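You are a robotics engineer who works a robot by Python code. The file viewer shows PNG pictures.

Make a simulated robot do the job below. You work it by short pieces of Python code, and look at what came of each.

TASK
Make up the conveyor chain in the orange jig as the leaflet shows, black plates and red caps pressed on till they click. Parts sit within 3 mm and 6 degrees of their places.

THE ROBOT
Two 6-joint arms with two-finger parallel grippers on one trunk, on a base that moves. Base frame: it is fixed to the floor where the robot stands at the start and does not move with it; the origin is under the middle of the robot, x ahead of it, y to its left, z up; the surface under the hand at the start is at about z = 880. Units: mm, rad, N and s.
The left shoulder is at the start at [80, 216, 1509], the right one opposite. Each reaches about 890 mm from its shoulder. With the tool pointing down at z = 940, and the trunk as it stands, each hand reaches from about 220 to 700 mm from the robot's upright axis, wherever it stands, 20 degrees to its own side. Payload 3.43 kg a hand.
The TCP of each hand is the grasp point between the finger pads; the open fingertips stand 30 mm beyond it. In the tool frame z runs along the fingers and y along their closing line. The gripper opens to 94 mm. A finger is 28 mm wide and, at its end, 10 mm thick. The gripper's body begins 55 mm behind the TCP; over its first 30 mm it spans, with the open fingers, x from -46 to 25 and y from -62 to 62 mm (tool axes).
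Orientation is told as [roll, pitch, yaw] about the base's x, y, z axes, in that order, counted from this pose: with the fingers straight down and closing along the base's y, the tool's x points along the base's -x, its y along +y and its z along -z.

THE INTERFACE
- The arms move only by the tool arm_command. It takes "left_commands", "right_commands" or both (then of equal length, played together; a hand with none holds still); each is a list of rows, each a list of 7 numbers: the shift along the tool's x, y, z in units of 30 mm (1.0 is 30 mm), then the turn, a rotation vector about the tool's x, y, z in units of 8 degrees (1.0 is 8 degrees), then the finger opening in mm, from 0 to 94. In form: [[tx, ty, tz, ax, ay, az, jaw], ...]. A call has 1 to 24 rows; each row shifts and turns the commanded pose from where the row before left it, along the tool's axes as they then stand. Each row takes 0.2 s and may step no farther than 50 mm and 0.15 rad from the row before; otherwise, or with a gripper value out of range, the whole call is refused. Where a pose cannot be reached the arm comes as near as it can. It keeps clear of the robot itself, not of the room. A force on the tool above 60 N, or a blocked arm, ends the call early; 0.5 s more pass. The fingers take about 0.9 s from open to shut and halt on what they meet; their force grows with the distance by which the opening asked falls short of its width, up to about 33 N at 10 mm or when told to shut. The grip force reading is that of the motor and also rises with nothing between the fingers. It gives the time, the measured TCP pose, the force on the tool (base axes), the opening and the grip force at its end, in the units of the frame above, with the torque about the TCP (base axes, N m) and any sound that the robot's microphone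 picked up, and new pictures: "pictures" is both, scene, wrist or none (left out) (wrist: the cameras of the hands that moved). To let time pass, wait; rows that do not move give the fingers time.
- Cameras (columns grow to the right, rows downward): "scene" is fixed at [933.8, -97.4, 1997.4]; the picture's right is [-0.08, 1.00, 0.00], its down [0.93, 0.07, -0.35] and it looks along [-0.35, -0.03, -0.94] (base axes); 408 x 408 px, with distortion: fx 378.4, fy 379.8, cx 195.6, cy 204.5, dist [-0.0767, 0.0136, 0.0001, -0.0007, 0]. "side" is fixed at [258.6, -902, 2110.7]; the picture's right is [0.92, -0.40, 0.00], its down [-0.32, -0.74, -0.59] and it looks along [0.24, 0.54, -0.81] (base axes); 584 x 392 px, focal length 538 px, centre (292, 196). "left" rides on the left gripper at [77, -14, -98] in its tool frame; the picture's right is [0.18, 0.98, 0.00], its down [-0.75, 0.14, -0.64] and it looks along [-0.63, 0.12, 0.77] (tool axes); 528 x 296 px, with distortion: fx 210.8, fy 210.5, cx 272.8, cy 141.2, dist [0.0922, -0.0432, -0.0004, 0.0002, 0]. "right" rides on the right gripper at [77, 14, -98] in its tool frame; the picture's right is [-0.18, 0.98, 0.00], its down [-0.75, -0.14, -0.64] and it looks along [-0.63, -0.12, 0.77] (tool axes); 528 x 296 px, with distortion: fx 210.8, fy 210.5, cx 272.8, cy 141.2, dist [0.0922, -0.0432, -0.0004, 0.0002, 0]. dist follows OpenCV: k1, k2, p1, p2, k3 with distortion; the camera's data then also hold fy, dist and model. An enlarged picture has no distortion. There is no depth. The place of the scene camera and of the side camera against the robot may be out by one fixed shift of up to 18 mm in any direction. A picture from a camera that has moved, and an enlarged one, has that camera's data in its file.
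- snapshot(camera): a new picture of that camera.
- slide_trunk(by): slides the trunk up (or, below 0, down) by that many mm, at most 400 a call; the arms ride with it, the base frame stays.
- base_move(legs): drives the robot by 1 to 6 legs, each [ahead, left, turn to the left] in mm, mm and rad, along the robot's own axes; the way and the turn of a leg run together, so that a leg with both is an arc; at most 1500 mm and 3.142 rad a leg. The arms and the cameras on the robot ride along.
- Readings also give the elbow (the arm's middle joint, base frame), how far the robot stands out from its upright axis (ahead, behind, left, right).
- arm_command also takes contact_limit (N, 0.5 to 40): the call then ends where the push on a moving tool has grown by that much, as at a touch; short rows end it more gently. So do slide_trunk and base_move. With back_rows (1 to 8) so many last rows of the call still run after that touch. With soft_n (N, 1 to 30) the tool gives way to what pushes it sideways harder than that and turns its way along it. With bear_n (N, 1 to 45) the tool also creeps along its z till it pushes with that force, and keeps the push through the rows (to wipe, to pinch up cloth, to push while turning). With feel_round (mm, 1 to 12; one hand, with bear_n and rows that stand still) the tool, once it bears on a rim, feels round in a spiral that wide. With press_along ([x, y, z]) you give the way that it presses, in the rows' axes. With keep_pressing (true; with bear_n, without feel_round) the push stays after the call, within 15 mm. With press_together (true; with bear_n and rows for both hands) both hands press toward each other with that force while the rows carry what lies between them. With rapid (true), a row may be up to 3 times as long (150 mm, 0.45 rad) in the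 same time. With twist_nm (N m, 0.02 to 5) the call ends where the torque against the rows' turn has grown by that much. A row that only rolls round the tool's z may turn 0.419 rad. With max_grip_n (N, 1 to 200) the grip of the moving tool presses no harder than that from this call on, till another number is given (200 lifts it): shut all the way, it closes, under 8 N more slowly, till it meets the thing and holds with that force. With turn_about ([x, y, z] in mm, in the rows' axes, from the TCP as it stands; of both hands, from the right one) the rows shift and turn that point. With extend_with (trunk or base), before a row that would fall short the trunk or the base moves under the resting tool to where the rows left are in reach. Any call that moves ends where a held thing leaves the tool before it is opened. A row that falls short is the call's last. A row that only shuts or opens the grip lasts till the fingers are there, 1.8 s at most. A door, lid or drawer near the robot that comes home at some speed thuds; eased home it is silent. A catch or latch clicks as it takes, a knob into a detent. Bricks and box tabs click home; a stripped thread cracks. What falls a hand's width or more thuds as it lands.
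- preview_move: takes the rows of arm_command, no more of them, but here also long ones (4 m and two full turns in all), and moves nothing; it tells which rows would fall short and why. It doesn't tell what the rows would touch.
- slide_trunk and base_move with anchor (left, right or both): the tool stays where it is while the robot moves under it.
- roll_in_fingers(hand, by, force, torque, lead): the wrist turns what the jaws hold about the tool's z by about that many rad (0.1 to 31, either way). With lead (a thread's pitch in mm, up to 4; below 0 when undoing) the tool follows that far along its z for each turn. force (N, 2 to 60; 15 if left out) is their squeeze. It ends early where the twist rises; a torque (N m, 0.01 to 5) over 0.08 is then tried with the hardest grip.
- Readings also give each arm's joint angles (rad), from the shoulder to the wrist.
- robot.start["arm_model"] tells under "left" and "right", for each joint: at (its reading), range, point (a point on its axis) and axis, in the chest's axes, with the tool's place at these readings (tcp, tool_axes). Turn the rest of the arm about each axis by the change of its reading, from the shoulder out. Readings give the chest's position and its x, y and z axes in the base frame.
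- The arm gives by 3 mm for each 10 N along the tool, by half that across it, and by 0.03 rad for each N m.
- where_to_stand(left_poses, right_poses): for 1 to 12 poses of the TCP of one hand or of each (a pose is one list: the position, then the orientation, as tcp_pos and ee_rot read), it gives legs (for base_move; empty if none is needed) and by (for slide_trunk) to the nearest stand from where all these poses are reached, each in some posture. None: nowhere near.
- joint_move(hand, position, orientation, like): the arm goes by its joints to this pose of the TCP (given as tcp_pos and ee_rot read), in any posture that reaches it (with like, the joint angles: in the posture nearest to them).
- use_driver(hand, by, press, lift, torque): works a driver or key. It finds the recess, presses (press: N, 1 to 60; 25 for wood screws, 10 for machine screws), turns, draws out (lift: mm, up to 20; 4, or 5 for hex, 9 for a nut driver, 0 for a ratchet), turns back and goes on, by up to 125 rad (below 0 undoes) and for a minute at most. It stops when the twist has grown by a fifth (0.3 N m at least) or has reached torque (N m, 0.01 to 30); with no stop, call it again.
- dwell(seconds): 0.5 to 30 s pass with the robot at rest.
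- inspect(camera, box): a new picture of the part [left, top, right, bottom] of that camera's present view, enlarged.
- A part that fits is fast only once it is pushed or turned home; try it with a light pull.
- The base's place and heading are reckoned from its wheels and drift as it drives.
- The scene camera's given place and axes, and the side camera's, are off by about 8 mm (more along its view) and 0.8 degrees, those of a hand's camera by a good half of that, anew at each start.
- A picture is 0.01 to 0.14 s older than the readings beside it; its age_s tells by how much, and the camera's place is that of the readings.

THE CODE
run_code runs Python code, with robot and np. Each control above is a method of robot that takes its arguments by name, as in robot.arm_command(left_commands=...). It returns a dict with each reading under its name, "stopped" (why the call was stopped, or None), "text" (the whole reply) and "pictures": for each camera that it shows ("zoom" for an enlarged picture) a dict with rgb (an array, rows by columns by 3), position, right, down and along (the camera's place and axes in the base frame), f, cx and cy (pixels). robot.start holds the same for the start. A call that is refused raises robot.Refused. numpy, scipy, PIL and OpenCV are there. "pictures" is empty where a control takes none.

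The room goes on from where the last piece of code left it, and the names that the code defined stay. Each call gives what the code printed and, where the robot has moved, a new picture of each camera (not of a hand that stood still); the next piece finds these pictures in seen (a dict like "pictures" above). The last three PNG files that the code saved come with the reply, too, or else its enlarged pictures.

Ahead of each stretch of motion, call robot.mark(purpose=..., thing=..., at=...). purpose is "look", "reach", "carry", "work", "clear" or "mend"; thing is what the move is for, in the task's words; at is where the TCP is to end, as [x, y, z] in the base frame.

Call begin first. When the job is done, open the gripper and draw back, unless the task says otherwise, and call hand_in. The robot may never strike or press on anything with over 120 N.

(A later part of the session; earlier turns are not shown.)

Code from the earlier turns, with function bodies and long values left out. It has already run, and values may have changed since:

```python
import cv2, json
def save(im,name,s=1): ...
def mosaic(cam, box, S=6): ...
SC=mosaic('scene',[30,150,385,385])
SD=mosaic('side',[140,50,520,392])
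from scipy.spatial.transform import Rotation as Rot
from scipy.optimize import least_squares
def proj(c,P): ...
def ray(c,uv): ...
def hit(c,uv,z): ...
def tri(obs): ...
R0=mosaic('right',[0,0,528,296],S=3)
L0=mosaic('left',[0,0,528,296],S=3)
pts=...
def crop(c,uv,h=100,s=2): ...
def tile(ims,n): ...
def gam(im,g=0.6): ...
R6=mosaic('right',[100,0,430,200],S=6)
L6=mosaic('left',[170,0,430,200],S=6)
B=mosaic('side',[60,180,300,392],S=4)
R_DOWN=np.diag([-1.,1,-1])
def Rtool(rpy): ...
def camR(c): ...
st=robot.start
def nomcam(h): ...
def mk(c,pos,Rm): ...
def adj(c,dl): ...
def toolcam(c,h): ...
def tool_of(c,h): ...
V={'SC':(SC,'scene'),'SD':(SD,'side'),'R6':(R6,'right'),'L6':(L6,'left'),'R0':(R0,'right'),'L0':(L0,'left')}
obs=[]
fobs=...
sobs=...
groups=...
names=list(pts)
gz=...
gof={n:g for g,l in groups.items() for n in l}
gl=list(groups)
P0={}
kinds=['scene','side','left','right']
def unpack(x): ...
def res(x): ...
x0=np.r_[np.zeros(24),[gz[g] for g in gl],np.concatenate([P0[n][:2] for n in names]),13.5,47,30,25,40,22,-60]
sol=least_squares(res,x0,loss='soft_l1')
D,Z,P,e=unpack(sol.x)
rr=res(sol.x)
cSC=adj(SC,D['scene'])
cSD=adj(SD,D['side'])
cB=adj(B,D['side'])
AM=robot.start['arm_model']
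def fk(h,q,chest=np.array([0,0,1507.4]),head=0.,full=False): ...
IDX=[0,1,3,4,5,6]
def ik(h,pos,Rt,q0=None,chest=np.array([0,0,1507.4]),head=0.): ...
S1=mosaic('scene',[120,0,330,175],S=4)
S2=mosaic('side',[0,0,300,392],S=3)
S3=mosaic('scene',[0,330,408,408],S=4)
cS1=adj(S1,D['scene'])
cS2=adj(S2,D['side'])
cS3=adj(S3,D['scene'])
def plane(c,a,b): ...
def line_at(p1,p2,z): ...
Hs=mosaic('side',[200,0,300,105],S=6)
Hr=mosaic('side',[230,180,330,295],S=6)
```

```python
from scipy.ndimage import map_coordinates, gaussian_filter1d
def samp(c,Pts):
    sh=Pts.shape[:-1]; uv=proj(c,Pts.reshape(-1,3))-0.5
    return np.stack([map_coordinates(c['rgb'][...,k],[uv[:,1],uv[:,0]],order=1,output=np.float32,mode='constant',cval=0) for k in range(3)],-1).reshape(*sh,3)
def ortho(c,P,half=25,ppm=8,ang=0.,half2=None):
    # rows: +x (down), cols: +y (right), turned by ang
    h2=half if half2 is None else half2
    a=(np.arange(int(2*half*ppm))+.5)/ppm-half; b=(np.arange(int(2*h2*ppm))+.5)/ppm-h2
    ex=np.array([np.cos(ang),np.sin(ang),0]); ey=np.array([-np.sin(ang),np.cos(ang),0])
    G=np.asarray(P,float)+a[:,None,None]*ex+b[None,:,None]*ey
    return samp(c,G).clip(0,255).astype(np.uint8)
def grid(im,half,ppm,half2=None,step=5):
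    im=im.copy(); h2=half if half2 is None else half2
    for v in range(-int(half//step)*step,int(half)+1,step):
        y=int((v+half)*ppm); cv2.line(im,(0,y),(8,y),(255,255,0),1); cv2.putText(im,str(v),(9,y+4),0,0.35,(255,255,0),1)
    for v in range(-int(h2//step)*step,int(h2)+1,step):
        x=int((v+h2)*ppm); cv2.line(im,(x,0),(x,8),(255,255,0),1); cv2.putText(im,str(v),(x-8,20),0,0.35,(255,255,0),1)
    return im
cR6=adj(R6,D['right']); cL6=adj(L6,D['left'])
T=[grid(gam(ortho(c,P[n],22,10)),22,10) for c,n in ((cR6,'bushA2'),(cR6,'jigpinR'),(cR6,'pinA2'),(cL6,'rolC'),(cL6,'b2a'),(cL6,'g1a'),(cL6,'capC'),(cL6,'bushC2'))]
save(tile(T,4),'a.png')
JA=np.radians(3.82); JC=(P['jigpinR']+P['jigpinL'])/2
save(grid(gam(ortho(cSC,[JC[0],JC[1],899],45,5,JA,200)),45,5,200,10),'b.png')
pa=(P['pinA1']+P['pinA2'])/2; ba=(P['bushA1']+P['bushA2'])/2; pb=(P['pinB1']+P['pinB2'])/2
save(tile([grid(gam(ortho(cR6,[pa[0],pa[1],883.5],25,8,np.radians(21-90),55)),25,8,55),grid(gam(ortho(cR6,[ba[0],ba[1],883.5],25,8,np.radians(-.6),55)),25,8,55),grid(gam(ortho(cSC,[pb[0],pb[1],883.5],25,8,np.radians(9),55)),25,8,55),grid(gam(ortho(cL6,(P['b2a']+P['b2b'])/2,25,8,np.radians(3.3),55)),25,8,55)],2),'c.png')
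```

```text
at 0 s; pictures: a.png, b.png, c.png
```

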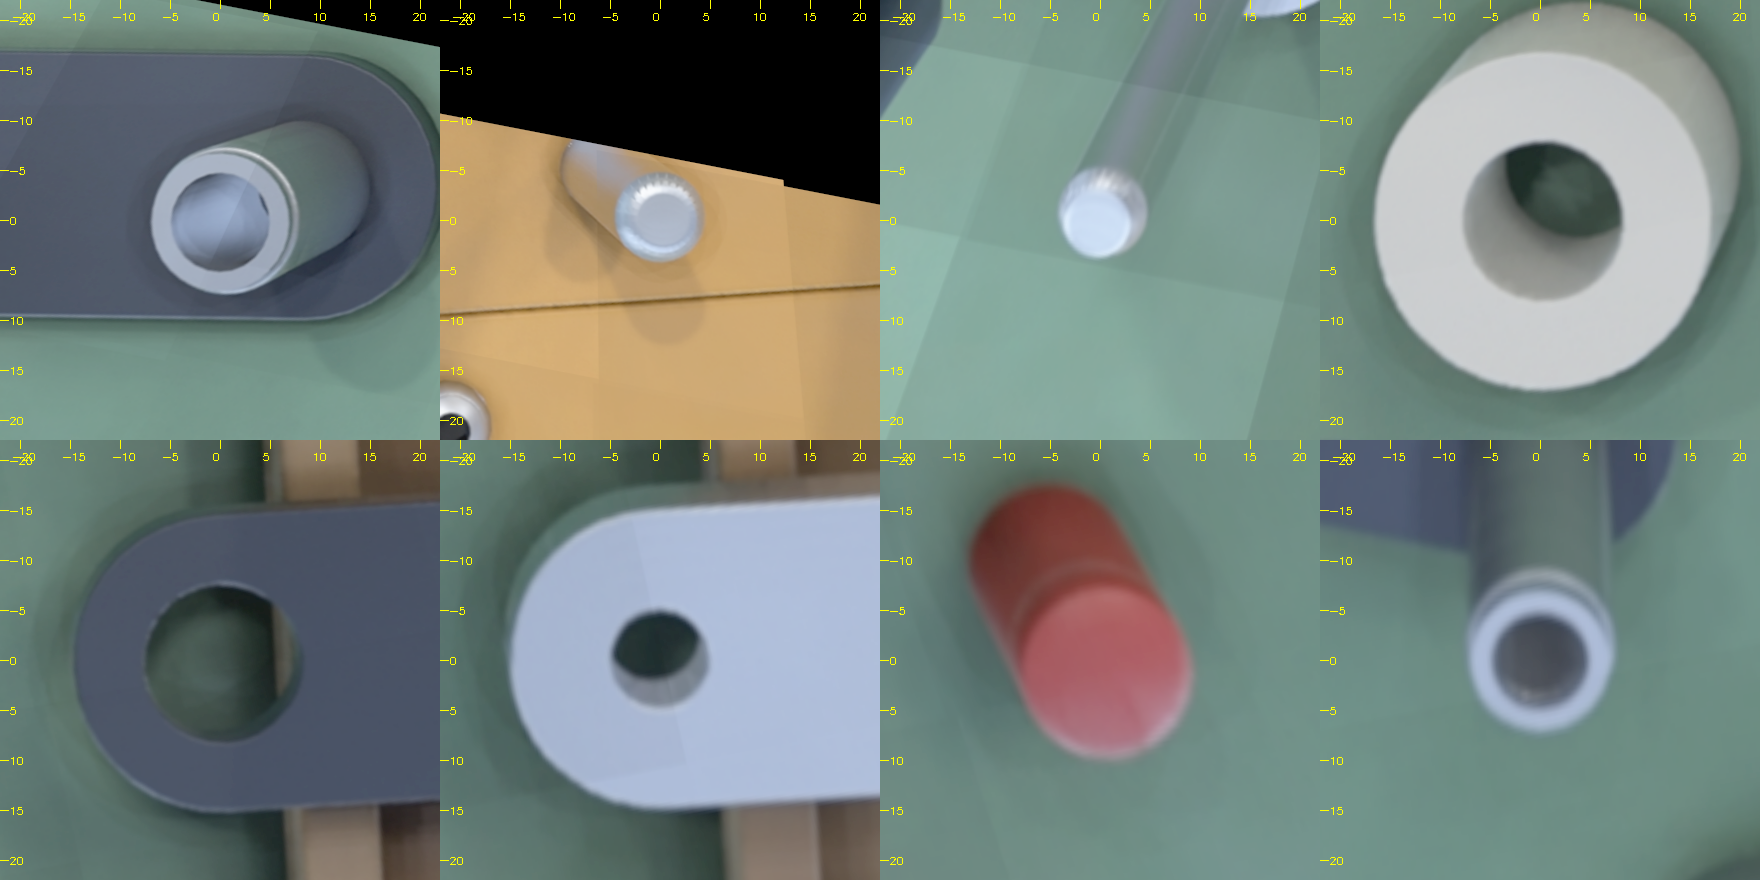

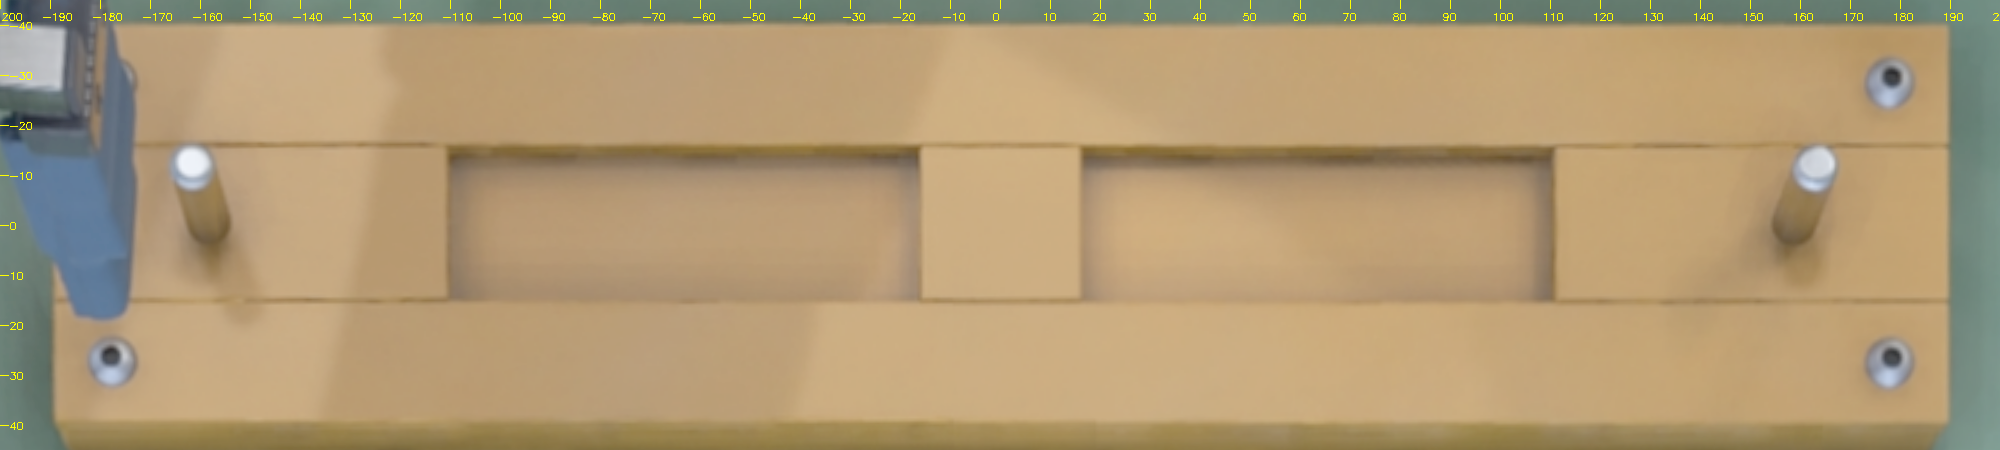

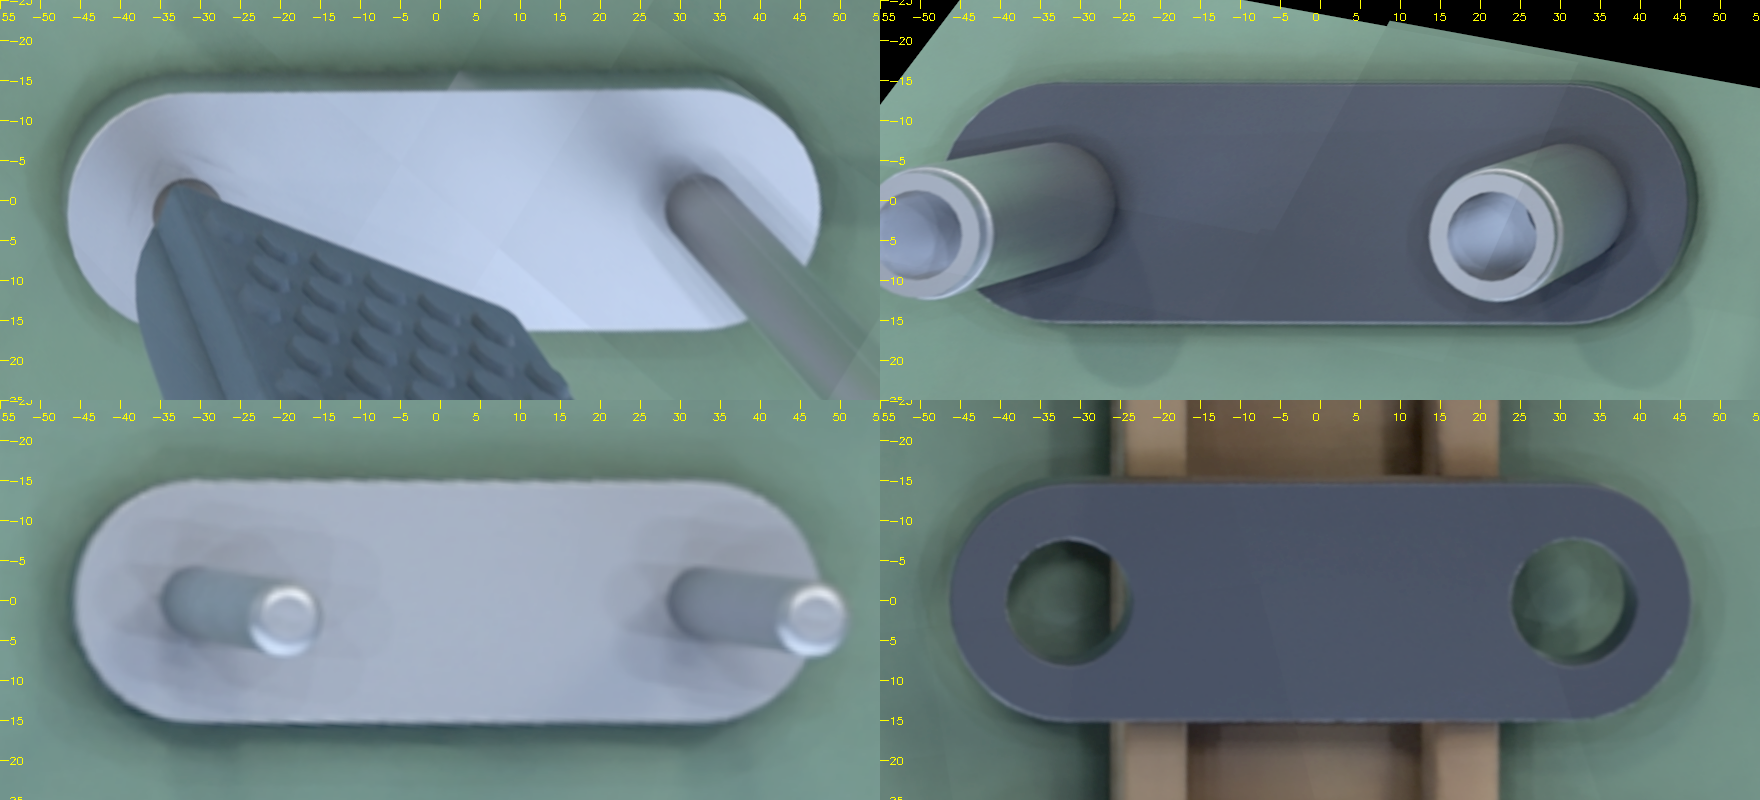

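```python
from scipy.spatial import cKDTree
def quad(a,b,c,d,st=6):
    a,b,c,d=map(lambda v:np.array(v,float),(a,b,c,d))
    n=int(np.linalg.norm(b-a)/st)+2; m=int(np.linalg.norm(d-a)/st)+2
    s=np.linspace(0,1,n)[:,None,None]; t=np.linspace(0,1,m)[None,:,None]
    return ((a*(1-s)+b*s)*(1-t)+(d*(1-s)+c*s)*t).reshape(-1,3)
LEAF=np.vstack([quad(P['leafBL'],P['leafBR'],P['leafTR'],P['leafTL']),quad(P['leafBL'],P['leafBR'],(906,-394,883),(807,12,883)),
   quad((876,-316,882),(702,-358,882),(815,-330,1080),(815,-330,1080)),quad((816,-71,882),(642,-114,882),(755,-86,1080),(755,-86,1080))])
def wallx(y): return 1010.6+(y+519.5)*(949.6-1010.6)/(373.2+519.5)
def boxpts(x,y,z,st=12):
    g=np.meshgrid(*[np.linspace(a,b,max(2,int((b-a)/st)+1)) for a,b in (x,y,z)]); return np.stack([k.ravel() for k in g],1)
def handpts(h,jaw):
    s=1 if h=='left' else -1
    body=np.vstack([boxpts((-26,26),(-62,62),(-130,-55)),boxpts((-62,-25),(-22,22),(-135,-70)),boxpts((68,102),(-14*s-17,-14*s+17),(-125,-88))])
    f=np.vstack([boxpts((-14,14),(jaw/2,jaw/2+10),(12,30),7),boxpts((-14,14),(jaw/2,jaw/2+16),(-55,12),9)])
    return body,np.vstack([f,f*[1,-1,1]])
LT=cKDTree(LEAF)
def clear(h,q,chest,head=0.,jaw=60):
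    p,Rt,J=fk(h,q,chest,head,True)
    out={}
    seg=lambda a,b:np.linspace(a,b,14)
    fa=J[5]+(J[4]-J[5])*1.35
    arm=[(seg(J[1],J[3]),52),(seg(fa,J[5]),43),(seg(J[5],p-Rt[:,2]*130),44)]
    body,fing=handpts(h,jaw); body=p+body@Rt.T; fing=p+fing@Rt.T
    S=arm+[(body,0)]
    out['leaf']=min((LT.query(a)[0]-r).min() for a,r in S+[(fing,0)])
    out['wall']=min((wallx(a[:,1])-a[:,0]-r).min() for a,r in S+[(fing,0)])
    out['low']=min((a[:,2]-r).min() for a,r in S)-879
    out['tip']=fing[:,2].min()-879
    return out
def Rg(yaw,tilt=0.):
    # yaw about z (deg), tilt about closing line (deg; + = fingers point away from the camera side)
    return Rot.from_euler('z',yaw,degrees=True).as_matrix()@Rot.from_euler('y',-tilt,degrees=True).as_matrix()@R_DOWN
def tcp_from_tip(tip,Rt): return np.asarray(tip,float)-30*Rt[:,2]
def test(h,tip,yaw,tilt,chest,jaw=60):
    Rt=Rg(yaw,tilt); p=tcp_from_tip(tip,Rt)
    q0=np.array(AM[h]['at']); sh=chest+[80,216 if h=='left' else -216,0]; az=np.arctan2(p[1]-sh[1],p[0]-sh[0]); s=1 if h=='left' else -1
    q0[0]=az*s; q0[6]=s*(np.radians(yaw)-az)
    q,e_=ik(h,p,Rt,q0,chest); c=clear(h,q,chest,jaw=jaw)
    return e_,q,c
pb=(P['pinB1']+P['pinB2'])/2; bc=(P['bushC1']+P['bushC2'])/2
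for stand in ((190,-130,-60),(190,-130,-110)):
    chest=np.array([stand[0],stand[1],1507.4+stand[2]]); print(stand)
    for nm,h,tip,opts in (('pinB','left',[pb[0],pb[1],893],[(9,15),(9,20),(9,25),(9,30)]),('bushC','left',[bc[0],bc[1],890],[(-11.6,0),(-11.6,10),(-11.6,20)]),
        ('capD','left',[897,305,885],[(15,15),(15,20),(15,25),(15,30)]),('rolF','left',[923,9,888],[(-30,25),(-30,30),(-45,25),(-45,30),(-60,30)]),('rolD','left',[721,57,883],[(0,0),(-30,15)]),
        ('rolE','right',[949,-392,890],[(30,30),(45,30),(45,35),(60,35),(40,40)])):
        for yaw,tilt in opts:
            e_,q,c=test(h,tip,yaw,tilt,chest); print(' ',nm,yaw,tilt,round(e_,1),q.round(2),{k:int(v) for k,v in c.items()})
```

```text
(190, -130, -60)
  pinB 9 15 0.0 [ 0.2   0.85  0.    0.46  0.01 -1.05 -0.05] {'leaf': 137, 'wall': 12, 'low': 89, 'tip': 10}
  pinB 9 20 0.0 [ 0.2   0.72  0.    0.69  0.02 -1.07 -0.05] {'leaf': 137, 'wall': 21, 'low': 84, 'tip': 9}
  pinB 9 25 0.0 [ 0.2   0.63  0.    0.83  0.02 -1.02 -0.05] {'leaf': 138, 'wall': 31, 'low': 77, 'tip': 8}
  pinB 9 30 0.0 [ 0.2   0.56  0.    0.92  0.03 -0.96 -0.06] {'leaf': 139, 'wall': 32, 'low': 65, 'tip': 6}
  bushC -11.6 0 0.0 [ 0.07  0.72  0.    0.74 -0.   -1.45 -0.27] {'leaf': 74, 'wall': 55, 'low': 96, 'tip': 10}
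  bushC -11.6 10 0.0 [ 0.09  0.55  0.    1.03  0.05 -1.41 -0.29] {'leaf': 75, 'wall': 73, 'low': 90, 'tip': 8}
  bushC -11.6 20 0.0 [ 0.11  0.42  0.    1.2   0.11 -1.29 -0.33] {'leaf': 74, 'wall': 92, 'low': 81, 'tip': 6}
  capD 15 15 6.3 [ 0.34  0.96  0.    0.22  0.03 -0.91 -0.1 ] {'leaf': 205, 'wall': 25, 'low': 83, 'tip': 5}
  capD 15 20 0.0 [ 0.35  0.81  0.    0.5   0.04 -0.96 -0.1 ] {'leaf': 204, 'wall': 29, 'low': 76, 'tip': 1}
  capD 15 25 0.0 [ 0.35  0.69  0.    0.69  0.05 -0.95 -0.11] {'leaf': 204, 'wall': 37, 'low': 69, 'tip': 0}
  capD 15 30 0.0 [ 0.35  0.61  0.    0.81  0.06 -0.9  -0.11] {'leaf': 204, 'wall': 37, 'low': 57, 'tip': -1}
  rolF -30 25 0.0 [-0.05  0.7   0.    0.69  0.23 -1.01 -0.56] {'leaf': 20, 'wall': 18, 'low': 72, 'tip': 3}
  rolF -30 30 0.0 [-0.03  0.63  0.    0.78  0.29 -0.97 -0.6 ] {'leaf': 29, 'wall': 19, 'low': 60, 'tip': 1}
  rolF -45 25 0.0 [-0.01  0.81  0.    0.47  0.36 -1.   -0.93] {'leaf': 36, 'wall': 12, 'low': 72, 'tip': 3}
  rolF -45 30 0.0 [ 0.01  0.74  0.    0.59  0.44 -0.99 -0.98] {'leaf': 49, 'wall': 13, 'low': 60, 'tip': 1}
  rolF -60 30 8.5 [ 0.04  0.93  0.    0.22  0.57 -0.95 -1.37] {'leaf': 58, 'wall': 11, 'low': 63, 'tip': 5}
  rolD 0 0 0.0 [-0.06  0.27  0.    1.45  0.   -1.72  0.06] {'leaf': 7, 'wall': 186, 'low': 89, 'tip': 3}
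  rolD -30 15 0.0 [ 0.    0.12  0.    1.62  0.13 -1.52 -0.52] {'leaf': 22, 'wall': 209, 'low': 79, 'tip': 0}
  rolE 30 30 1.5 [ 0.18  0.93  0.    0.22  0.47 -0.79 -0.98] {'leaf': -4, 'wall': 25, 'low': 62, 'tip': 4}
  rolE 45 30 19.2 [ 0.21  0.94  0.    0.22  0.55 -0.9  -1.28] {'leaf': 8, 'wall': 31, 'low': 69, 'tip': 11}
  rolE 45 35 17.2 [ 0.23  0.92  0.    0.22  0.67 -0.88 -1.38] {'leaf': 6, 'wall': 30, 'low': 56, 'tip': 10}
  rolE 60 35 41.0 [ 0.25  0.94  0.    0.22  0.67 -1.02 -1.6 ] {'leaf': 8, 'wall': 42, 'low': 66, 'tip': 19}
  rolE 40 40 8.6 [ 0.25  0.89  0.    0.22  0.79 -0.81 -1.41] {'leaf': 9, 'wall': 26, 'low': 39, 'tip': 5}
(190, -130, -110)
  pinB 9 15 0.0 [ 0.2   0.76  0.    0.79  0.01 -1.29 -0.04] {'leaf': 137, 'wall': 12, 'low': 89, 'tip': 10}
  pinB 9 20 0.0 [ 0.2   0.68  0.    0.93  0.02 -1.26 -0.04] {'leaf': 138, 'wall': 21, 'low': 84, 'tip': 9}
  pinB 9 25 0.0 [ 0.2   0.61  0.    1.03  0.02 -1.2  -0.05] {'leaf': 139, 'wall': 31, 'low': 77, 'tip': 8}
  pinB 9 30 0.0 [ 0.2   0.54  0.    1.12  0.03 -1.13 -0.05] {'leaf': 140, 'wall': 32, 'low': 65, 'tip': 6}
  bushC -11.6 0 0.0 [ 0.07  0.68  0.    0.96 -0.   -1.64 -0.27] {'leaf': 75, 'wall': 55, 'low': 96, 'tip': 10}
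  bushC -11.6 10 0.0 [ 0.09  0.54  0.    1.19  0.05 -1.57 -0.29] {'leaf': 75, 'wall': 73, 'low': 90, 'tip': 8}
  bushC -11.6 20 0.0 [ 0.11  0.42  0.    1.36  0.11 -1.45 -0.31] {'leaf': 74, 'wall': 92, 'low': 81, 'tip': 6}
  capD 15 15 0.0 [ 0.34  0.83  0.    0.65  0.02 -1.21 -0.09] {'leaf': 201, 'wall': 19, 'low': 81, 'tip': 2}
  capD 15 20 0.0 [ 0.35  0.72  0.    0.82  0.03 -1.2  -0.09] {'leaf': 201, 'wall': 29, 'low': 76, 'tip': 1}
  capD 15 25 0.0 [ 0.35  0.65  0.    0.94  0.04 -1.15 -0.1 ] {'leaf': 202, 'wall': 37, 'low': 69, 'tip': 0}
  capD 15 30 0.0 [ 0.35  0.58  0.    1.03  0.05 -1.09 -0.1 ] {'leaf': 202, 'wall': 37, 'low': 57, 'tip': -1}
  rolF -30 25 0.0 [-0.05  0.65  0.    0.93  0.21 -1.2  -0.51] {'leaf': 22, 'wall': 18, 'low': 72, 'tip': 3}
  rolF -30 30 0.0 [-0.03  0.59  0.    1.01  0.26 -1.15 -0.54] {'leaf': 32, 'wall': 19, 'low': 60, 'tip': 1}
  rolF -45 25 0.0 [-0.01  0.72  0.    0.81  0.32 -1.23 -0.84] {'leaf': 40, 'wall': 12, 'low': 72, 'tip': 3}
  rolF -45 30 0.0 [ 0.01  0.67  0.    0.88  0.4  -1.19 -0.88] {'leaf': 51, 'wall': 13, 'low': 60, 'tip': 1}
  rolF -60 30 0.0 [ 0.04  0.8   0.    0.63  0.49 -1.22 -1.21] {'leaf': 63, 'wall': 4, 'low': 60, 'tip': 1}
  rolD 0 0 0.0 [-0.06  0.29  0.    1.58  0.   -1.87  0.06] {'leaf': 7, 'wall': 186, 'low': 89, 'tip': 3}
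  rolD -30 15 0.0 [ 0.    0.14  0.    1.76  0.13 -1.67 -0.5 ] {'leaf': 22, 'wall': 209, 'low': 79, 'tip': 0}
  rolE 30 30 0.0 [ 0.18  0.75  0.    0.74  0.37 -1.1  -0.81] {'leaf': -5, 'wall': 24, 'low': 62, 'tip': 3}
  rolE 45 30 0.0 [ 0.21  0.93  0.    0.38  0.5  -1.07 -1.19] {'leaf': 10, 'wall': 17, 'low': 62, 'tip': 3}
  rolE 45 35 0.0 [ 0.24  0.87  0.    0.47  0.59 -1.07 -1.24] {'leaf': 9, 'wall': 17, 'low': 49, 'tip': 2}
  rolE 60 35 20.2 [ 0.26  1.    0.    0.22  0.65 -1.1  -1.56] {'leaf': 5, 'wall': 27, 'low': 56, 'tip': 9}
  rolE 40 40 0.0 [ 0.25  0.75  0.    0.66  0.64 -1.05 -1.17] {'leaf': 11, 'wall': 20, 'low': 35, 'tip': 2}
at 0 s; pictures: none, as the robot has not moved
```

```python
LEAF=np.vstack([quad(P['leafBL'],P['leafBR'],P['leafTR'],P['leafTL']),
   quad((876,-316,882),(702,-358,882),(815,-330,1080),(815,-330,1080)),quad((816,-71,882),(642,-114,882),(755,-86,1080),(755,-86,1080))])
LT=cKDTree(LEAF)
for stand in ((190,-160,-110),(190,-200,-110)):
    chest=np.array([stand[0],stand[1],1507.4+stand[2]]); print(stand)
    for nm,h,tip,opts in (('pinB','left',[pb[0],pb[1],893],[(9,20),(9,25)]),('bushC','left',[bc[0],bc[1],890],[(-11.6,0),(-11.6,15)]),
        ('capD','left',[897,305,885],[(20,20),(20,25),(20,30)]),('capC','left',[839,315,885],[(20,10),(20,20)]),('rolF','left',[923,9,888],[(-30,25),(-30,30),(-45,25),(-40,30)]),('rolD','left',[721,57,885],[(-45,15),(-60,20),(-50,25)]),('rolC','left',[651,87,885],[(0,0),(0,10)]),
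        ('g2','left',[777,240,889],[(-86,0)]),('b1','left',[558,227,889],[(-86,0)]),('bushB','left',[412,211,890],[(22,0),(22,15)]),
        ('rolE','right',[949,-392,888],[(30,30),(40,25),(40,30),(50,30)]),('rolB','right',[553,-219,885],[(0,0)]),('bushA','right',[452,-423,890],[(0,0)]),
        ('J01','left',[457,-235,945],[(-86,0)]),('J45','left',[441,17,945],[(-86,0),(4,0),(4,15)]),('J01','right',[457,-235,950],[(4,0),(4,15)]),('J23','left',[449,-109,955],[(4,0),(4,15)])):
        for yaw,tilt in opts:
            e_,q,c=test(h,tip,yaw,tilt,chest,46); print(' ',nm,yaw,tilt,round(e_,1),q.round(2),{k:int(v) for k,v in c.items()})
```

```text
(190, -160, -110)
  pinB 9 20 0.0 [ 0.25  0.71  0.    0.88  0.03 -1.24 -0.1 ] {'leaf': 131, 'wall': 21, 'low': 84, 'tip': 9}
  pinB 9 25 0.0 [ 0.25  0.63  0.    0.99  0.04 -1.19 -0.1 ] {'leaf': 133, 'wall': 32, 'low': 77, 'tip': 8}
  bushC -11.6 0 0.0 [ 0.12  0.7   0.    0.93 -0.   -1.63 -0.32] {'leaf': 70, 'wall': 55, 'low': 96, 'tip': 10}
  bushC -11.6 15 0.0 [ 0.16  0.49  0.    1.26  0.09 -1.51 -0.35] {'leaf': 88, 'wall': 82, 'low': 86, 'tip': 7}
  capD 20 20 0.0 [ 0.38  0.78  0.    0.72  0.01 -1.15 -0.04] {'leaf': 189, 'wall': 27, 'low': 76, 'tip': 1}
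  capD 20 25 0.0 [ 0.38  0.69  0.    0.86  0.02 -1.11 -0.04] {'leaf': 188, 'wall': 35, 'low': 69, 'tip': 0}
  capD 20 30 0.0 [ 0.38  0.62  0.    0.96  0.02 -1.05 -0.04] {'leaf': 187, 'wall': 36, 'low': 57, 'tip': -1}
  capC 20 10 0.0 [ 0.43  0.72  0.    0.86  0.01 -1.41 -0.08] {'leaf': 209, 'wall': 66, 'low': 85, 'tip': 3}
  capC 20 20 0.0 [ 0.44  0.57  0.    1.1   0.03 -1.32 -0.09] {'leaf': 208, 'wall': 85, 'low': 76, 'tip': 1}
  rolF -30 25 0.0 [ 0.01  0.65  0.    0.94  0.23 -1.22 -0.57] {'leaf': 18, 'wall': 22, 'low': 72, 'tip': 3}
  rolF -30 30 0.0 [ 0.02  0.59  0.    1.01  0.29 -1.16 -0.6 ] {'leaf': 27, 'wall': 22, 'low': 60, 'tip': 1}
  rolF -45 25 0.0 [ 0.04  0.72  0.    0.81  0.33 -1.24 -0.89] {'leaf': 34, 'wall': 12, 'low': 72, 'tip': 3}
  rolF -40 30 0.0 [ 0.05  0.64  0.    0.93  0.38 -1.19 -0.82] {'leaf': 40, 'wall': 19, 'low': 60, 'tip': 1}
  rolD -45 15 0.0 [ 0.11  0.17  0.    1.72  0.21 -1.72 -0.84] {'leaf': 32, 'wall': 201, 'low': 81, 'tip': 2}
  rolD -60 20 0.0 [ 0.17  0.18  0.    1.68  0.33 -1.73 -1.14] {'leaf': 46, 'wall': 196, 'low': 76, 'tip': 1}
  rolD -50 25 0.0 [ 0.2   0.12  0.    1.74  0.38 -1.64 -1.  ] {'leaf': 47, 'wall': 207, 'low': 69, 'tip': 0}
  rolC 0 0 0.0 [ 0.08  0.1   0.    1.84 -0.   -1.94 -0.08] {'leaf': 43, 'wall': 254, 'low': 91, 'tip': 5}
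  rolC 0 10 0.0 [ 0.09 -0.01  0.    1.96  0.02 -1.77 -0.09] {'leaf': 46, 'wall': 272, 'low': 85, 'tip': 3}
  g2 -86 0 0.0 [ 0.35  0.55  0.    1.19 -0.   -1.74 -1.85] {'leaf': 174, 'wall': 119, 'low': 95, 'tip': 9}
  b1 -86 0 0.0 [ 0.54 -0.02  0.    1.99 -0.   -1.97 -2.04] {'leaf': 207, 'wall': 339, 'low': 88, 'tip': 9}
  bushB 22 0 0.0 [ 0.83 -0.38  0.    2.31 -0.   -1.93 -0.45] {'leaf': 268, 'wall': 482, 'low': 96, 'tip': 10}
  bushB 22 15 0.0 [ 1.   -0.55  0.    2.39  0.15 -1.62 -0.59] {'leaf': 277, 'wall': 509, 'low': 86, 'tip': 7}
  rolE 30 30 0.0 [ 0.13  0.73  0.    0.77  0.35 -1.09 -0.75] {'leaf': -5, 'wall': 27, 'low': 60, 'tip': 1}
  rolE 40 25 0.0 [ 0.13  0.88  0.    0.5   0.36 -1.11 -0.95] {'leaf': 0, 'wall': 23, 'low': 72, 'tip': 3}
  rolE 40 30 0.0 [ 0.15  0.81  0.    0.62  0.44 -1.1  -0.99] {'leaf': 9, 'wall': 23, 'low': 60, 'tip': 1}
  rolE 50 30 1.2 [ 0.17  1.01  0.    0.22  0.54 -1.01 -1.29] {'leaf': 22, 'wall': 21, 'low': 60, 'tip': 2}
  rolB 0 0 0.0 [-0.5  -0.06  0.    2.02  0.   -1.96  0.51] {'leaf': 88, 'wall': 373, 'low': 87, 'tip': 5}
  bushA 0 0 0.0 [ 0.25 -0.45  0.    2.36  0.   -1.91 -0.25] {'leaf': 218, 'wall': 488, 'low': 96, 'tip': 10}
  J01 -86 0 33.1 [-1.   -0.    0.    2.08  0.   -2.   -0.5 ] {'leaf': 174, 'wall': 473, 'low': 93, 'tip': 40}
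  J45 -86 0 16.3 [-0.22 -0.49  0.    2.52  0.   -2.   -1.28] {'leaf': 162, 'wall': 476, 'low': 116, 'tip': 54}
  J45 4 0 16.3 [-0.22 -0.49  0.    2.52  0.   -2.    0.29] {'leaf': 174, 'wall': 477, 'low': 116, 'tip': 54}
  J45 4 15 15.6 [-0.38 -0.63  0.    2.56 -0.12 -1.7   0.42] {'leaf': 165, 'wall': 491, 'low': 127, 'tip': 48}
  J01 4 0 31.5 [-0.64 -0.33  0.    2.4   0.   -2.    0.57] {'leaf': 195, 'wall': 480, 'low': 100, 'tip': 47}
  J01 4 15 0.0 [-0.82 -0.4   0.    2.5  -0.19 -1.9   0.67] {'leaf': 200, 'wall': 500, 'low': 108, 'tip': 67}
  J23 4 0 36.3 [-0.74 -0.31  0.    2.39  0.   -2.    0.81] {'leaf': 172, 'wall': 479, 'low': 99, 'tip': 48}
  J23 4 15 0.0 [-0.96 -0.33  0.    2.47 -0.24 -1.99  0.91] {'leaf': 181, 'wall': 499, 'low': 103, 'tip': 72}
(190, -200, -110)
  pinB 9 20 0.0 [ 0.32  0.76  0.    0.78  0.06 -1.2  -0.17] {'leaf': 123, 'wall': 21, 'low': 84, 'tip': 9}
  pinB 9 25 0.0 [ 0.32  0.68  0.    0.91  0.08 -1.15 -0.18] {'leaf': 124, 'wall': 32, 'low': 77, 'tip': 8}
  bushC -11.6 0 0.0 [ 0.19  0.72  0.    0.89 -0.   -1.61 -0.39] {'leaf': 63, 'wall': 55, 'low': 96, 'tip': 10}
  bushC -11.6 15 0.0 [ 0.23  0.52  0.    1.22  0.11 -1.5  -0.43] {'leaf': 83, 'wall': 82, 'low': 86, 'tip': 7}
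  capD 20 20 0.0 [ 0.44  0.89  0.    0.51  0.04 -1.05 -0.11] {'leaf': 180, 'wall': 27, 'low': 76, 'tip': 1}
  capD 20 25 0.0 [ 0.45  0.77  0.    0.71  0.05 -1.05 -0.11] {'leaf': 178, 'wall': 35, 'low': 69, 'tip': 0}
  capD 20 30 0.0 [ 0.45  0.69  0.    0.84  0.06 -1.   -0.12] {'leaf': 177, 'wall': 36, 'low': 57, 'tip': -1}
  capC 20 10 0.0 [ 0.49  0.81  0.    0.69  0.03 -1.33 -0.15] {'leaf': 199, 'wall': 66, 'low': 85, 'tip': 3}
  capC 20 20 0.0 [ 0.5   0.63  0.    0.98  0.05 -1.27 -0.16] {'leaf': 198, 'wall': 85, 'low': 76, 'tip': 1}
  rolF -30 25 0.0 [ 0.08  0.66  0.    0.93  0.26 -1.23 -0.64] {'leaf': 12, 'wall': 22, 'low': 72, 'tip': 3}
  rolF -30 30 0.0 [ 0.09  0.6   0.    1.    0.32 -1.18 -0.68] {'leaf': 21, 'wall': 22, 'low': 60, 'tip': 1}
  rolF -45 25 0.0 [ 0.11  0.74  0.    0.78  0.35 -1.25 -0.96] {'leaf': 26, 'wall': 12, 'low': 72, 'tip': 3}
  rolF -40 30 0.0 [ 0.12  0.66  0.    0.9   0.4  -1.21 -0.9 ] {'leaf': 34, 'wall': 19, 'low': 60, 'tip': 1}
  rolD -45 15 0.0 [ 0.2   0.19  0.    1.7   0.22 -1.74 -0.94] {'leaf': 32, 'wall': 201, 'low': 81, 'tip': 2}
  rolD -60 20 0.0 [ 0.26  0.21  0.    1.65  0.34 -1.76 -1.23] {'leaf': 46, 'wall': 196, 'low': 76, 'tip': 1}
  rolD -50 25 0.0 [ 0.29  0.15  0.    1.71  0.4  -1.67 -1.09] {'leaf': 47, 'wall': 207, 'low': 69, 'tip': 0}
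  rolC 0 0 0.0 [ 0.18  0.11  0.    1.82 -0.   -1.93 -0.18] {'leaf': 43, 'wall': 254, 'low': 91, 'tip': 5}
  rolC 0 10 0.0 [ 0.21  0.    0.    1.94  0.04 -1.77 -0.2 ] {'leaf': 46, 'wall': 272, 'low': 85, 'tip': 3}
  g2 -86 0 0.0 [ 0.42  0.6   0.    1.1  -0.   -1.7  -1.92] {'leaf': 165, 'wall': 119, 'low': 95, 'tip': 9}
  b1 -86 0 0.0 [ 0.63  0.04  0.    1.93 -0.   -1.96 -2.13] {'leaf': 207, 'wall': 339, 'low': 90, 'tip': 9}
  bushB 22 0 0.0 [ 0.94 -0.29  0.    2.24 -0.   -1.96 -0.56] {'leaf': 268, 'wall': 482, 'low': 92, 'tip': 10}
  bushB 22 15 0.0 [ 1.11 -0.44  0.    2.33  0.17 -1.69 -0.69] {'leaf': 277, 'wall': 509, 'low': 86, 'tip': 7}
  rolE 30 30 0.0 [ 0.06  0.71  0.    0.81  0.32 -1.09 -0.67] {'leaf': -4, 'wall': 27, 'low': 60, 'tip': 1}
  rolE 40 25 0.0 [ 0.07  0.85  0.    0.57  0.33 -1.12 -0.87] {'leaf': 2, 'wall': 23, 'low': 72, 'tip': 3}
  rolE 40 30 0.0 [ 0.09  0.78  0.    0.68  0.41 -1.1  -0.91] {'leaf': 11, 'wall': 23, 'low': 60, 'tip': 1}
  rolE 50 30 0.0 [ 0.11  0.9   0.    0.43  0.49 -1.08 -1.16] {'leaf': 24, 'wall': 20, 'low': 60, 'tip': 1}
  rolB 0 0 0.0 [-0.61 -0.    0.    1.96  0.   -1.96  0.61] {'leaf': 88, 'wall': 373, 'low': 88, 'tip': 5}
  bushA 0 0 0.0 [ 0.04 -0.47  0.    2.37  0.   -1.9  -0.04] {'leaf': 218, 'wall': 488, 'low': 96, 'tip': 10}
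  J01 -86 0 34.3 [-0.93 -0.1   0.    2.18  0.   -2.   -0.57] {'leaf': 174, 'wall': 474, 'low': 91, 'tip': 39}
  J45 -86 0 15.1 [ 0.01 -0.5   0.    2.53 -0.   -2.   -1.51] {'leaf': 162, 'wall': 476, 'low': 118, 'tip': 55}
  J45 4 0 15.2 [ 0.01 -0.5   0.    2.53 -0.   -2.    0.06] {'leaf': 174, 'wall': 477, 'low': 118, 'tip': 55}
  J45 4 15 19.3 [-0.03 -0.66  0.    2.56 -0.03 -1.65  0.09] {'leaf': 163, 'wall': 489, 'low': 124, 'tip': 45}
  J01 4 0 34.9 [-0.77 -0.26  0.    2.34  0.   -2.    0.7 ] {'leaf': 194, 'wall': 479, 'low': 96, 'tip': 44}
  J01 4 15 0.0 [-0.95 -0.3   0.    2.43 -0.22 -1.95  0.78] {'leaf': 200, 'wall': 500, 'low': 100, 'tip': 67}
  J23 4 0 32.2 [-0.61 -0.38  0.    2.45  0.   -2.    0.68] {'leaf': 174, 'wall': 480, 'low': 105, 'tip': 52}
  J23 4 15 0.0 [-0.83 -0.43  0.    2.53 -0.22 -1.93  0.8 ] {'leaf': 181, 'wall': 499, 'low': 111, 'tip': 72}
at 0 s; pictures: none, as the robot has not moved
```

```python
LAST=dict(robot.start)
ST={h:np.r_[np.array(st[h+'_tcp_pos'])-[0,0,30],0,0,94.] for h in('left','right')}
ST['left'][:3]=[608.7,169.1,1082.3]; ST['right'][:3]=[494.9,-327.8,969.3]
def pose(s):
    Rt=Rg(s[3],s[4]); return tcp_from_tip(s[:3],Rt),Rt
CMD={h:pose(ST[h]) for h in ST}
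def metric(a,b,v,w):
    (p,Ra),(q,Rb)=pose(a),pose(b)
    return max(np.linalg.norm(q-p)/v,Rot.from_matrix(Ra.T@Rb).magnitude()/w,abs(a[5]-b[5])/40,1e-9)
def dense(wps,blend=25):
    W=[np.array(w,float) for w in wps]; out=[W[0]]
    for i in range(1,len(W)-1):
        a,b,c=W[i-1],W[i],W[i+1]
        fa=min(.5 if i>1 else .7,blend/max(np.linalg.norm(a[:3]-b[:3]),1e-6)); fc=min(.5 if i<len(W)-2 else .7,blend/max(np.linalg.norm(c[:3]-b[:3]),1e-6))
        s=b+(a-b)*fa; e_=b+(c-b)*fc
        out+=list(np.linspace(out[-1],s,12)[1:])
        for t in np.linspace(0,1,12)[1:]: out.append((1-t)**2*s+2*t*(1-t)*b+t*t*e_)
    out+=list(np.linspace(out[-1],W[-1],12)[1:]); return np.array(out)
def plan(h,wps,v=42,w=0.135,blend=25,n=None,start=None,ease=(2.5,3)):
    Dn=dense([ST[h] if start is None else start]+list(wps),blend)
    s=np.r_[0,np.cumsum([metric(a,b,v,w) for a,b in zip(Dn[:-1],Dn[1:])])]
    def prof(n):
        k=np.arange(n); return np.minimum(1,np.minimum((k+1)/ease[0],(n-k)/ease[1]))
    if n is None:
        n=1
        while prof(n).sum()<s[-1]: n+=1
    u=np.cumsum(prof(n)); u=u/u[-1]*s[-1]
    return np.stack([np.interp(u,s,Dn[:,j]) for j in range(6)],1)
def rows_of(h,S):
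    p,Rt=CMD[h]; rows=[]
    for s in S:
        q,Rq=pose(s)
        rows.append([*(Rt.T@(q-p)/30),*(Rot.from_matrix(Rt.T@Rq).as_rotvec()/np.radians(8)),float(np.clip(s[5],0,94))]); p,Rt=q,Rq
    return [[float(x) for x in r] for r in rows]
WIRES=[((229,111,275),(51,-21,1300)),((230,109,275),(-57,132,1300)),((156,-157,275),(19,-139,1300))]
def chest_now(): return np.array(LAST['chest position']),np.arctan2(LAST['chest axes'][0][1],LAST['chest axes'][0][0])
def check(h,S,chest=None,q0=None,verbose=False):
    ch,hd=chest_now()
    if chest is not None: ch=np.array(chest,float)
    q=np.array(LAST[h+'_joint angles'] if q0 is None else q0); m={}; 
    wp=np.vstack([np.linspace(a,b,150) for a,b in WIRES])+[ch[0],ch[1],0]; WT=cKDTree(wp)
    for i,s in enumerate(S):
        p,Rt=pose(s); q,e_=ik(h,p,Rt,q,ch,hd); c=clear(h,q,ch,hd,max(s[5],15))
        b,f=handpts(h,s[5]); c['wire']=min(WT.query(p+b@Rt.T)[0].min(),WT.query(np.linspace(p-130*Rt[:,2],p-205*Rt[:,2],5))[0].min()-44)
        c['-err']=-e_; c['pitch']=100*(2.007+q[5]); c['elbow']=100*min(q[3],2.566-q[3])
        if verbose: print(i,s.round(),q.round(2),{k:int(v) for k,v in c.items()})
        for k,v in c.items():
            if k not in m or v<m[k][0]: m[k]=(int(round(v)),i)
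    print(h,len(S),'rows',m); return q
def measured(h,r=None):
    r=LAST if r is None else r
    Rt=Rtool(r[h+'_ee_rot']); return np.array(r[h+'_tcp_pos']),Rt
def sync(h):
    p,Rt=measured(h); CMD[h]=(p,Rt); ST[h][:3]=p+30*Rt[:,2]
def report(r,hs):
    for h in hs:
        p,Rt=measured(h,r); pc,Rc=CMD[h]
        print(h,'tip',(p+30*Rt[:,2]).round(1),'meas-cmd',(p-pc).round(1),(Rot.from_matrix(Rt@Rc.T).as_rotvec()*1000).round(0),'F',r[h+'_wrist_force'],'T',r[h+'_torque'],'open',r[h+'_opening'],'grip',r[h+'_gripper_force'])
    print('t',r['time'],'chest',r['chest position'],'stopped',r['stopped'],[l for l in r['text'].split('\n') if not any(l.startswith(k) for k in ('time','left_','right_','trunk tr','robot x','stands','chest'))])
def go(left=None,right=None,quiet=False,**kw):
    global LAST
    Ss={h:np.atleast_2d(np.array(S,float)) for h,S in (('left',left),('right',right)) if S is not None}
    n=max(len(S) for S in Ss.values())
    Ss={h:np.vstack([S]+[S[-1:]]*(n-len(S))) for h,S in Ss.items()}
    for a in range(0,n,24):
        part={h:S[a:a+24] for h,S in Ss.items()}
        r=robot.arm_command(**{h+'_commands':rows_of(h,S) for h,S in part.items()},**kw); LAST=r
        for h,S in part.items(): CMD[h]=pose(S[-1]); ST[h]=S[-1].copy()
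        if r['stopped']: break
    if not quiet or r['stopped']: report(r,Ss)
    return r
def mark(p,thing,s): robot.mark(purpose=p,thing=thing,at=[float(x) for x in pose(s)[0]])
DRIVE=np.array([200,-130,0.])
hl=np.r_[np.array([890,208.5,1005])-DRIVE,9,22,88]
hr=np.r_[pa[0],pa[1],985,-69,0,88]
SL=plan('left',[hl]); SR=plan('right',[hr]); n=max(len(SL),len(SR)); SL=plan('left',[hl],n=n); SR=plan('right',[hr],n=n)
ql=check('left',SL); qr=check('right',SR)
print(robot.preview_move(left_commands=rows_of('left',SL),right_commands=rows_of('right',SR))['text'])
for t in (.33,.66,1):
    ch=np.array([0,0,1507.4])+t*DRIVE; s=hl.copy(); s[:3]+=t*DRIVE
    check('left',[s],ch,ql); check('right',[hr],ch,qr)
ch=np.array([200,-130,1477.4])
check('left',[[pb[0],pb[1],895,9,22,86]],ch,ql,True); check('left',[[445,-46,912,3.8,22,86],[445,-46,960,3.8,22,86]],ch,ql,True)
```

```text
left 11 rows {'leaf': (159, 0), 'wall': (240, 10), 'low': (195, 10), 'tip': (121, 10), 'wire': (455, 0), '-err': (0, 10), 'pitch': (4, 0), 'elbow': (114, 0)}
right 11 rows {'leaf': (136, 10), 'wall': (383, 10), 'low': (176, 0), 'tip': (91, 0), 'wire': (378, 0), '-err': (0, 10), 'pitch': (19, 1), 'elbow': (97, 0)}
every row is in reach
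left 1 rows {'leaf': (230, 0), 'wall': (177, 0), 'low': (195, 0), 'tip': (121, 0), 'wire': (527, 0), '-err': (0, 0), 'pitch': (67, 0), 'elbow': (119, 0)}
right 1 rows {'leaf': (136, 0), 'wall': (383, 0), 'low': (191, 0), 'tip': (106, 0), 'wire': (418, 0), '-err': (0, 0), 'pitch': (14, 0), 'elbow': (93, 0)}
left 1 rows {'leaf': (177, 0), 'wall': (114, 0), 'low': (195, 0), 'tip': (121, 0), 'wire': (527, 0), '-err': (0, 0), 'pitch': (67, 0), 'elbow': (119, 0)}
right 1 rows {'leaf': (136, 0), 'wall': (383, 0), 'low': (191, 0), 'tip': (106, 0), 'wire': (343, 0), '-err': (0, 0), 'pitch': (9, 0), 'elbow': (67, 0)}
left 1 rows {'leaf': (140, 0), 'wall': (49, 0), 'low': (195, 0), 'tip': (121, 0), 'wire': (527, 0), '-err': (0, 0), 'pitch': (67, 0), 'elbow': (119, 0)}
right 1 rows {'leaf': (136, 0), 'wall': (383, 0), 'low': (191, 0), 'tip': (106, 0), 'wire': (267, 0), '-err': (0, 0), 'pitch': (8, 0), 'elbow': (45, 0)}
Traceback (most recent call last):
  File "code13", line 84, in <module>
    check('left',[[pb[0],pb[1],895,9,22,86]],ch,ql,True); check('left',[[445,-46,912,3.8,22,86],[445,-46,960,3.8,22,86]],ch,ql,True)
    ~~~~~^^^^^^^^^^^^^^^^^^^^^^^^^^^^^^^^^^^^^^^^^^^^^^^
  File "code13", line 47, in check
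    if verbose: print(i,s.round(),q.round(2),{k:int(v) for k,v in c.items()})
                        ^^^^^^^
AttributeError: 'list' object has no attribute 'round'. Did you mean: 'count'?
at 0 s; pictures: scene, side
```

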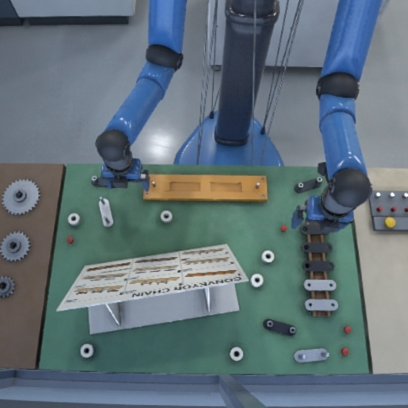

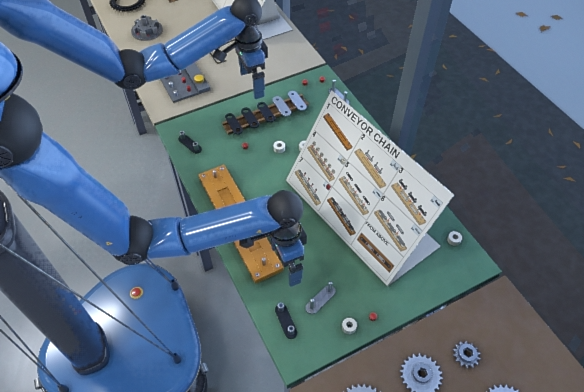

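```python
print('neighbour leaflet corner',hit(adj(L0,D['left']),(1413,410),885))
ch=np.array([200,-130,1477.4])
check('left',np.array([[pb[0],pb[1],895,9,22,86]]),ch,ql,True); check('left',np.array([[445,-46,912,3.8,22,86],[445,-46,960,3.8,22,86]]),ch,ql,True)
mark('reach','the two grey pin links',hr)
r=go(left=SL,right=SR,pictures='wrist')
def cmp(r,h):
    c=r['pictures'][h]; p,Rt=tool_of(c,h); pm,Rm=measured(h,r); pc,Rc=CMD[h]
    ch,hd=chest_now(); pf,Rf=fk(h,r[h+'_joint angles'],ch,hd)
    print(h,'cam-cmd',p-pc,1000*Rot.from_matrix(Rt@Rc.T).as_rotvec(),'read-cmd',pm-pc,'fk-cmd',pf-pc)
cmp(r,'left'); cmp(r,'right')
R1=mosaic('right',[100,0,430,200],S=4); L1=mosaic('left',[130,0,430,200],S=4)
```

```text
neighbour leaflet corner [726.1  577.42 885.  ]
0 [913. 212. 895.   9.  22.  86.] [ 0.2   0.68  0.    0.67  0.02 -0.97 -0.06] {'leaf': 137, 'wall': 25, 'low': 85, 'tip': 10, 'wire': 524, '-err': 0, 'pitch': 103, 'elbow': 67}
left 1 rows {'leaf': (138, 0), 'wall': (26, 0), 'low': (85, 0), 'tip': (11, 0), 'wire': (525, 0), '-err': (0, 0), 'pitch': (104, 0), 'elbow': (67, 0)}
0 [445. -46. 912.   4.  22.  86.] [-1.06 -0.56  0.    2.18 -0.35 -1.46  1.14] {'leaf': 171, 'wall': 513, 'low': 102, 'tip': 27, 'wire': 24, '-err': 0, 'pitch': 55, 'elbow': 38}
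1 [445. -46. 960.   4.  22.  86.] [-1.06 -0.56  0.    2.33 -0.34 -1.6   1.08] {'leaf': 186, 'wall': 513, 'low': 150, 'tip': 75, 'wire': 31, '-err': 0, 'pitch': 40, 'elbow': 23}
left 2 rows {'leaf': (172, 0), 'wall': (513, 0), 'low': (102, 0), 'tip': (28, 0), 'wire': (24, 0), '-err': (0, 1), 'pitch': (41, 1), 'elbow': (24, 1)}
left tip [ 690.2  340.  1007.2] meas-cmd [0.2 1.6 2.2] [-0.  1. -4.] F [-0.3, 0.2, 0.4] T [0.0, 0.01, -0.01] open 88.2 grip 0.1
right tip [ 553.3 -405.9  985.4] meas-cmd [ 0.6 -0.6  0.4] [1. 3. 0.] F [0.1, -0.2, -0.3] T [-0.02, -0.04, 0.02] open 88.1 grip 0.1
t 2.9 chest [0.2, 0.2, 1507.4] stopped None ["left joints allow a turn about the tool's z of: [2.967, -2.967]", "right joints allow a turn about the tool's z of: [2.094, -3.84]"]
left cam-cmd [-0.28  0.85  1.54] [ 0.38 -0.08 -2.22] read-cmd [0.2  1.56 2.18] fk-cmd [0.65 1.38 0.29]
right cam-cmd [ 1.02 -0.39 -0.05] [0.41 1.23 0.94] read-cmd [ 0.58 -0.6   0.4 ] fk-cmd [-0.08  1.09 -1.08]
at 3 s; pictures: scene, right, left, side, 218_zoom.png, 219_zoom.png, 220_zoom.png
```

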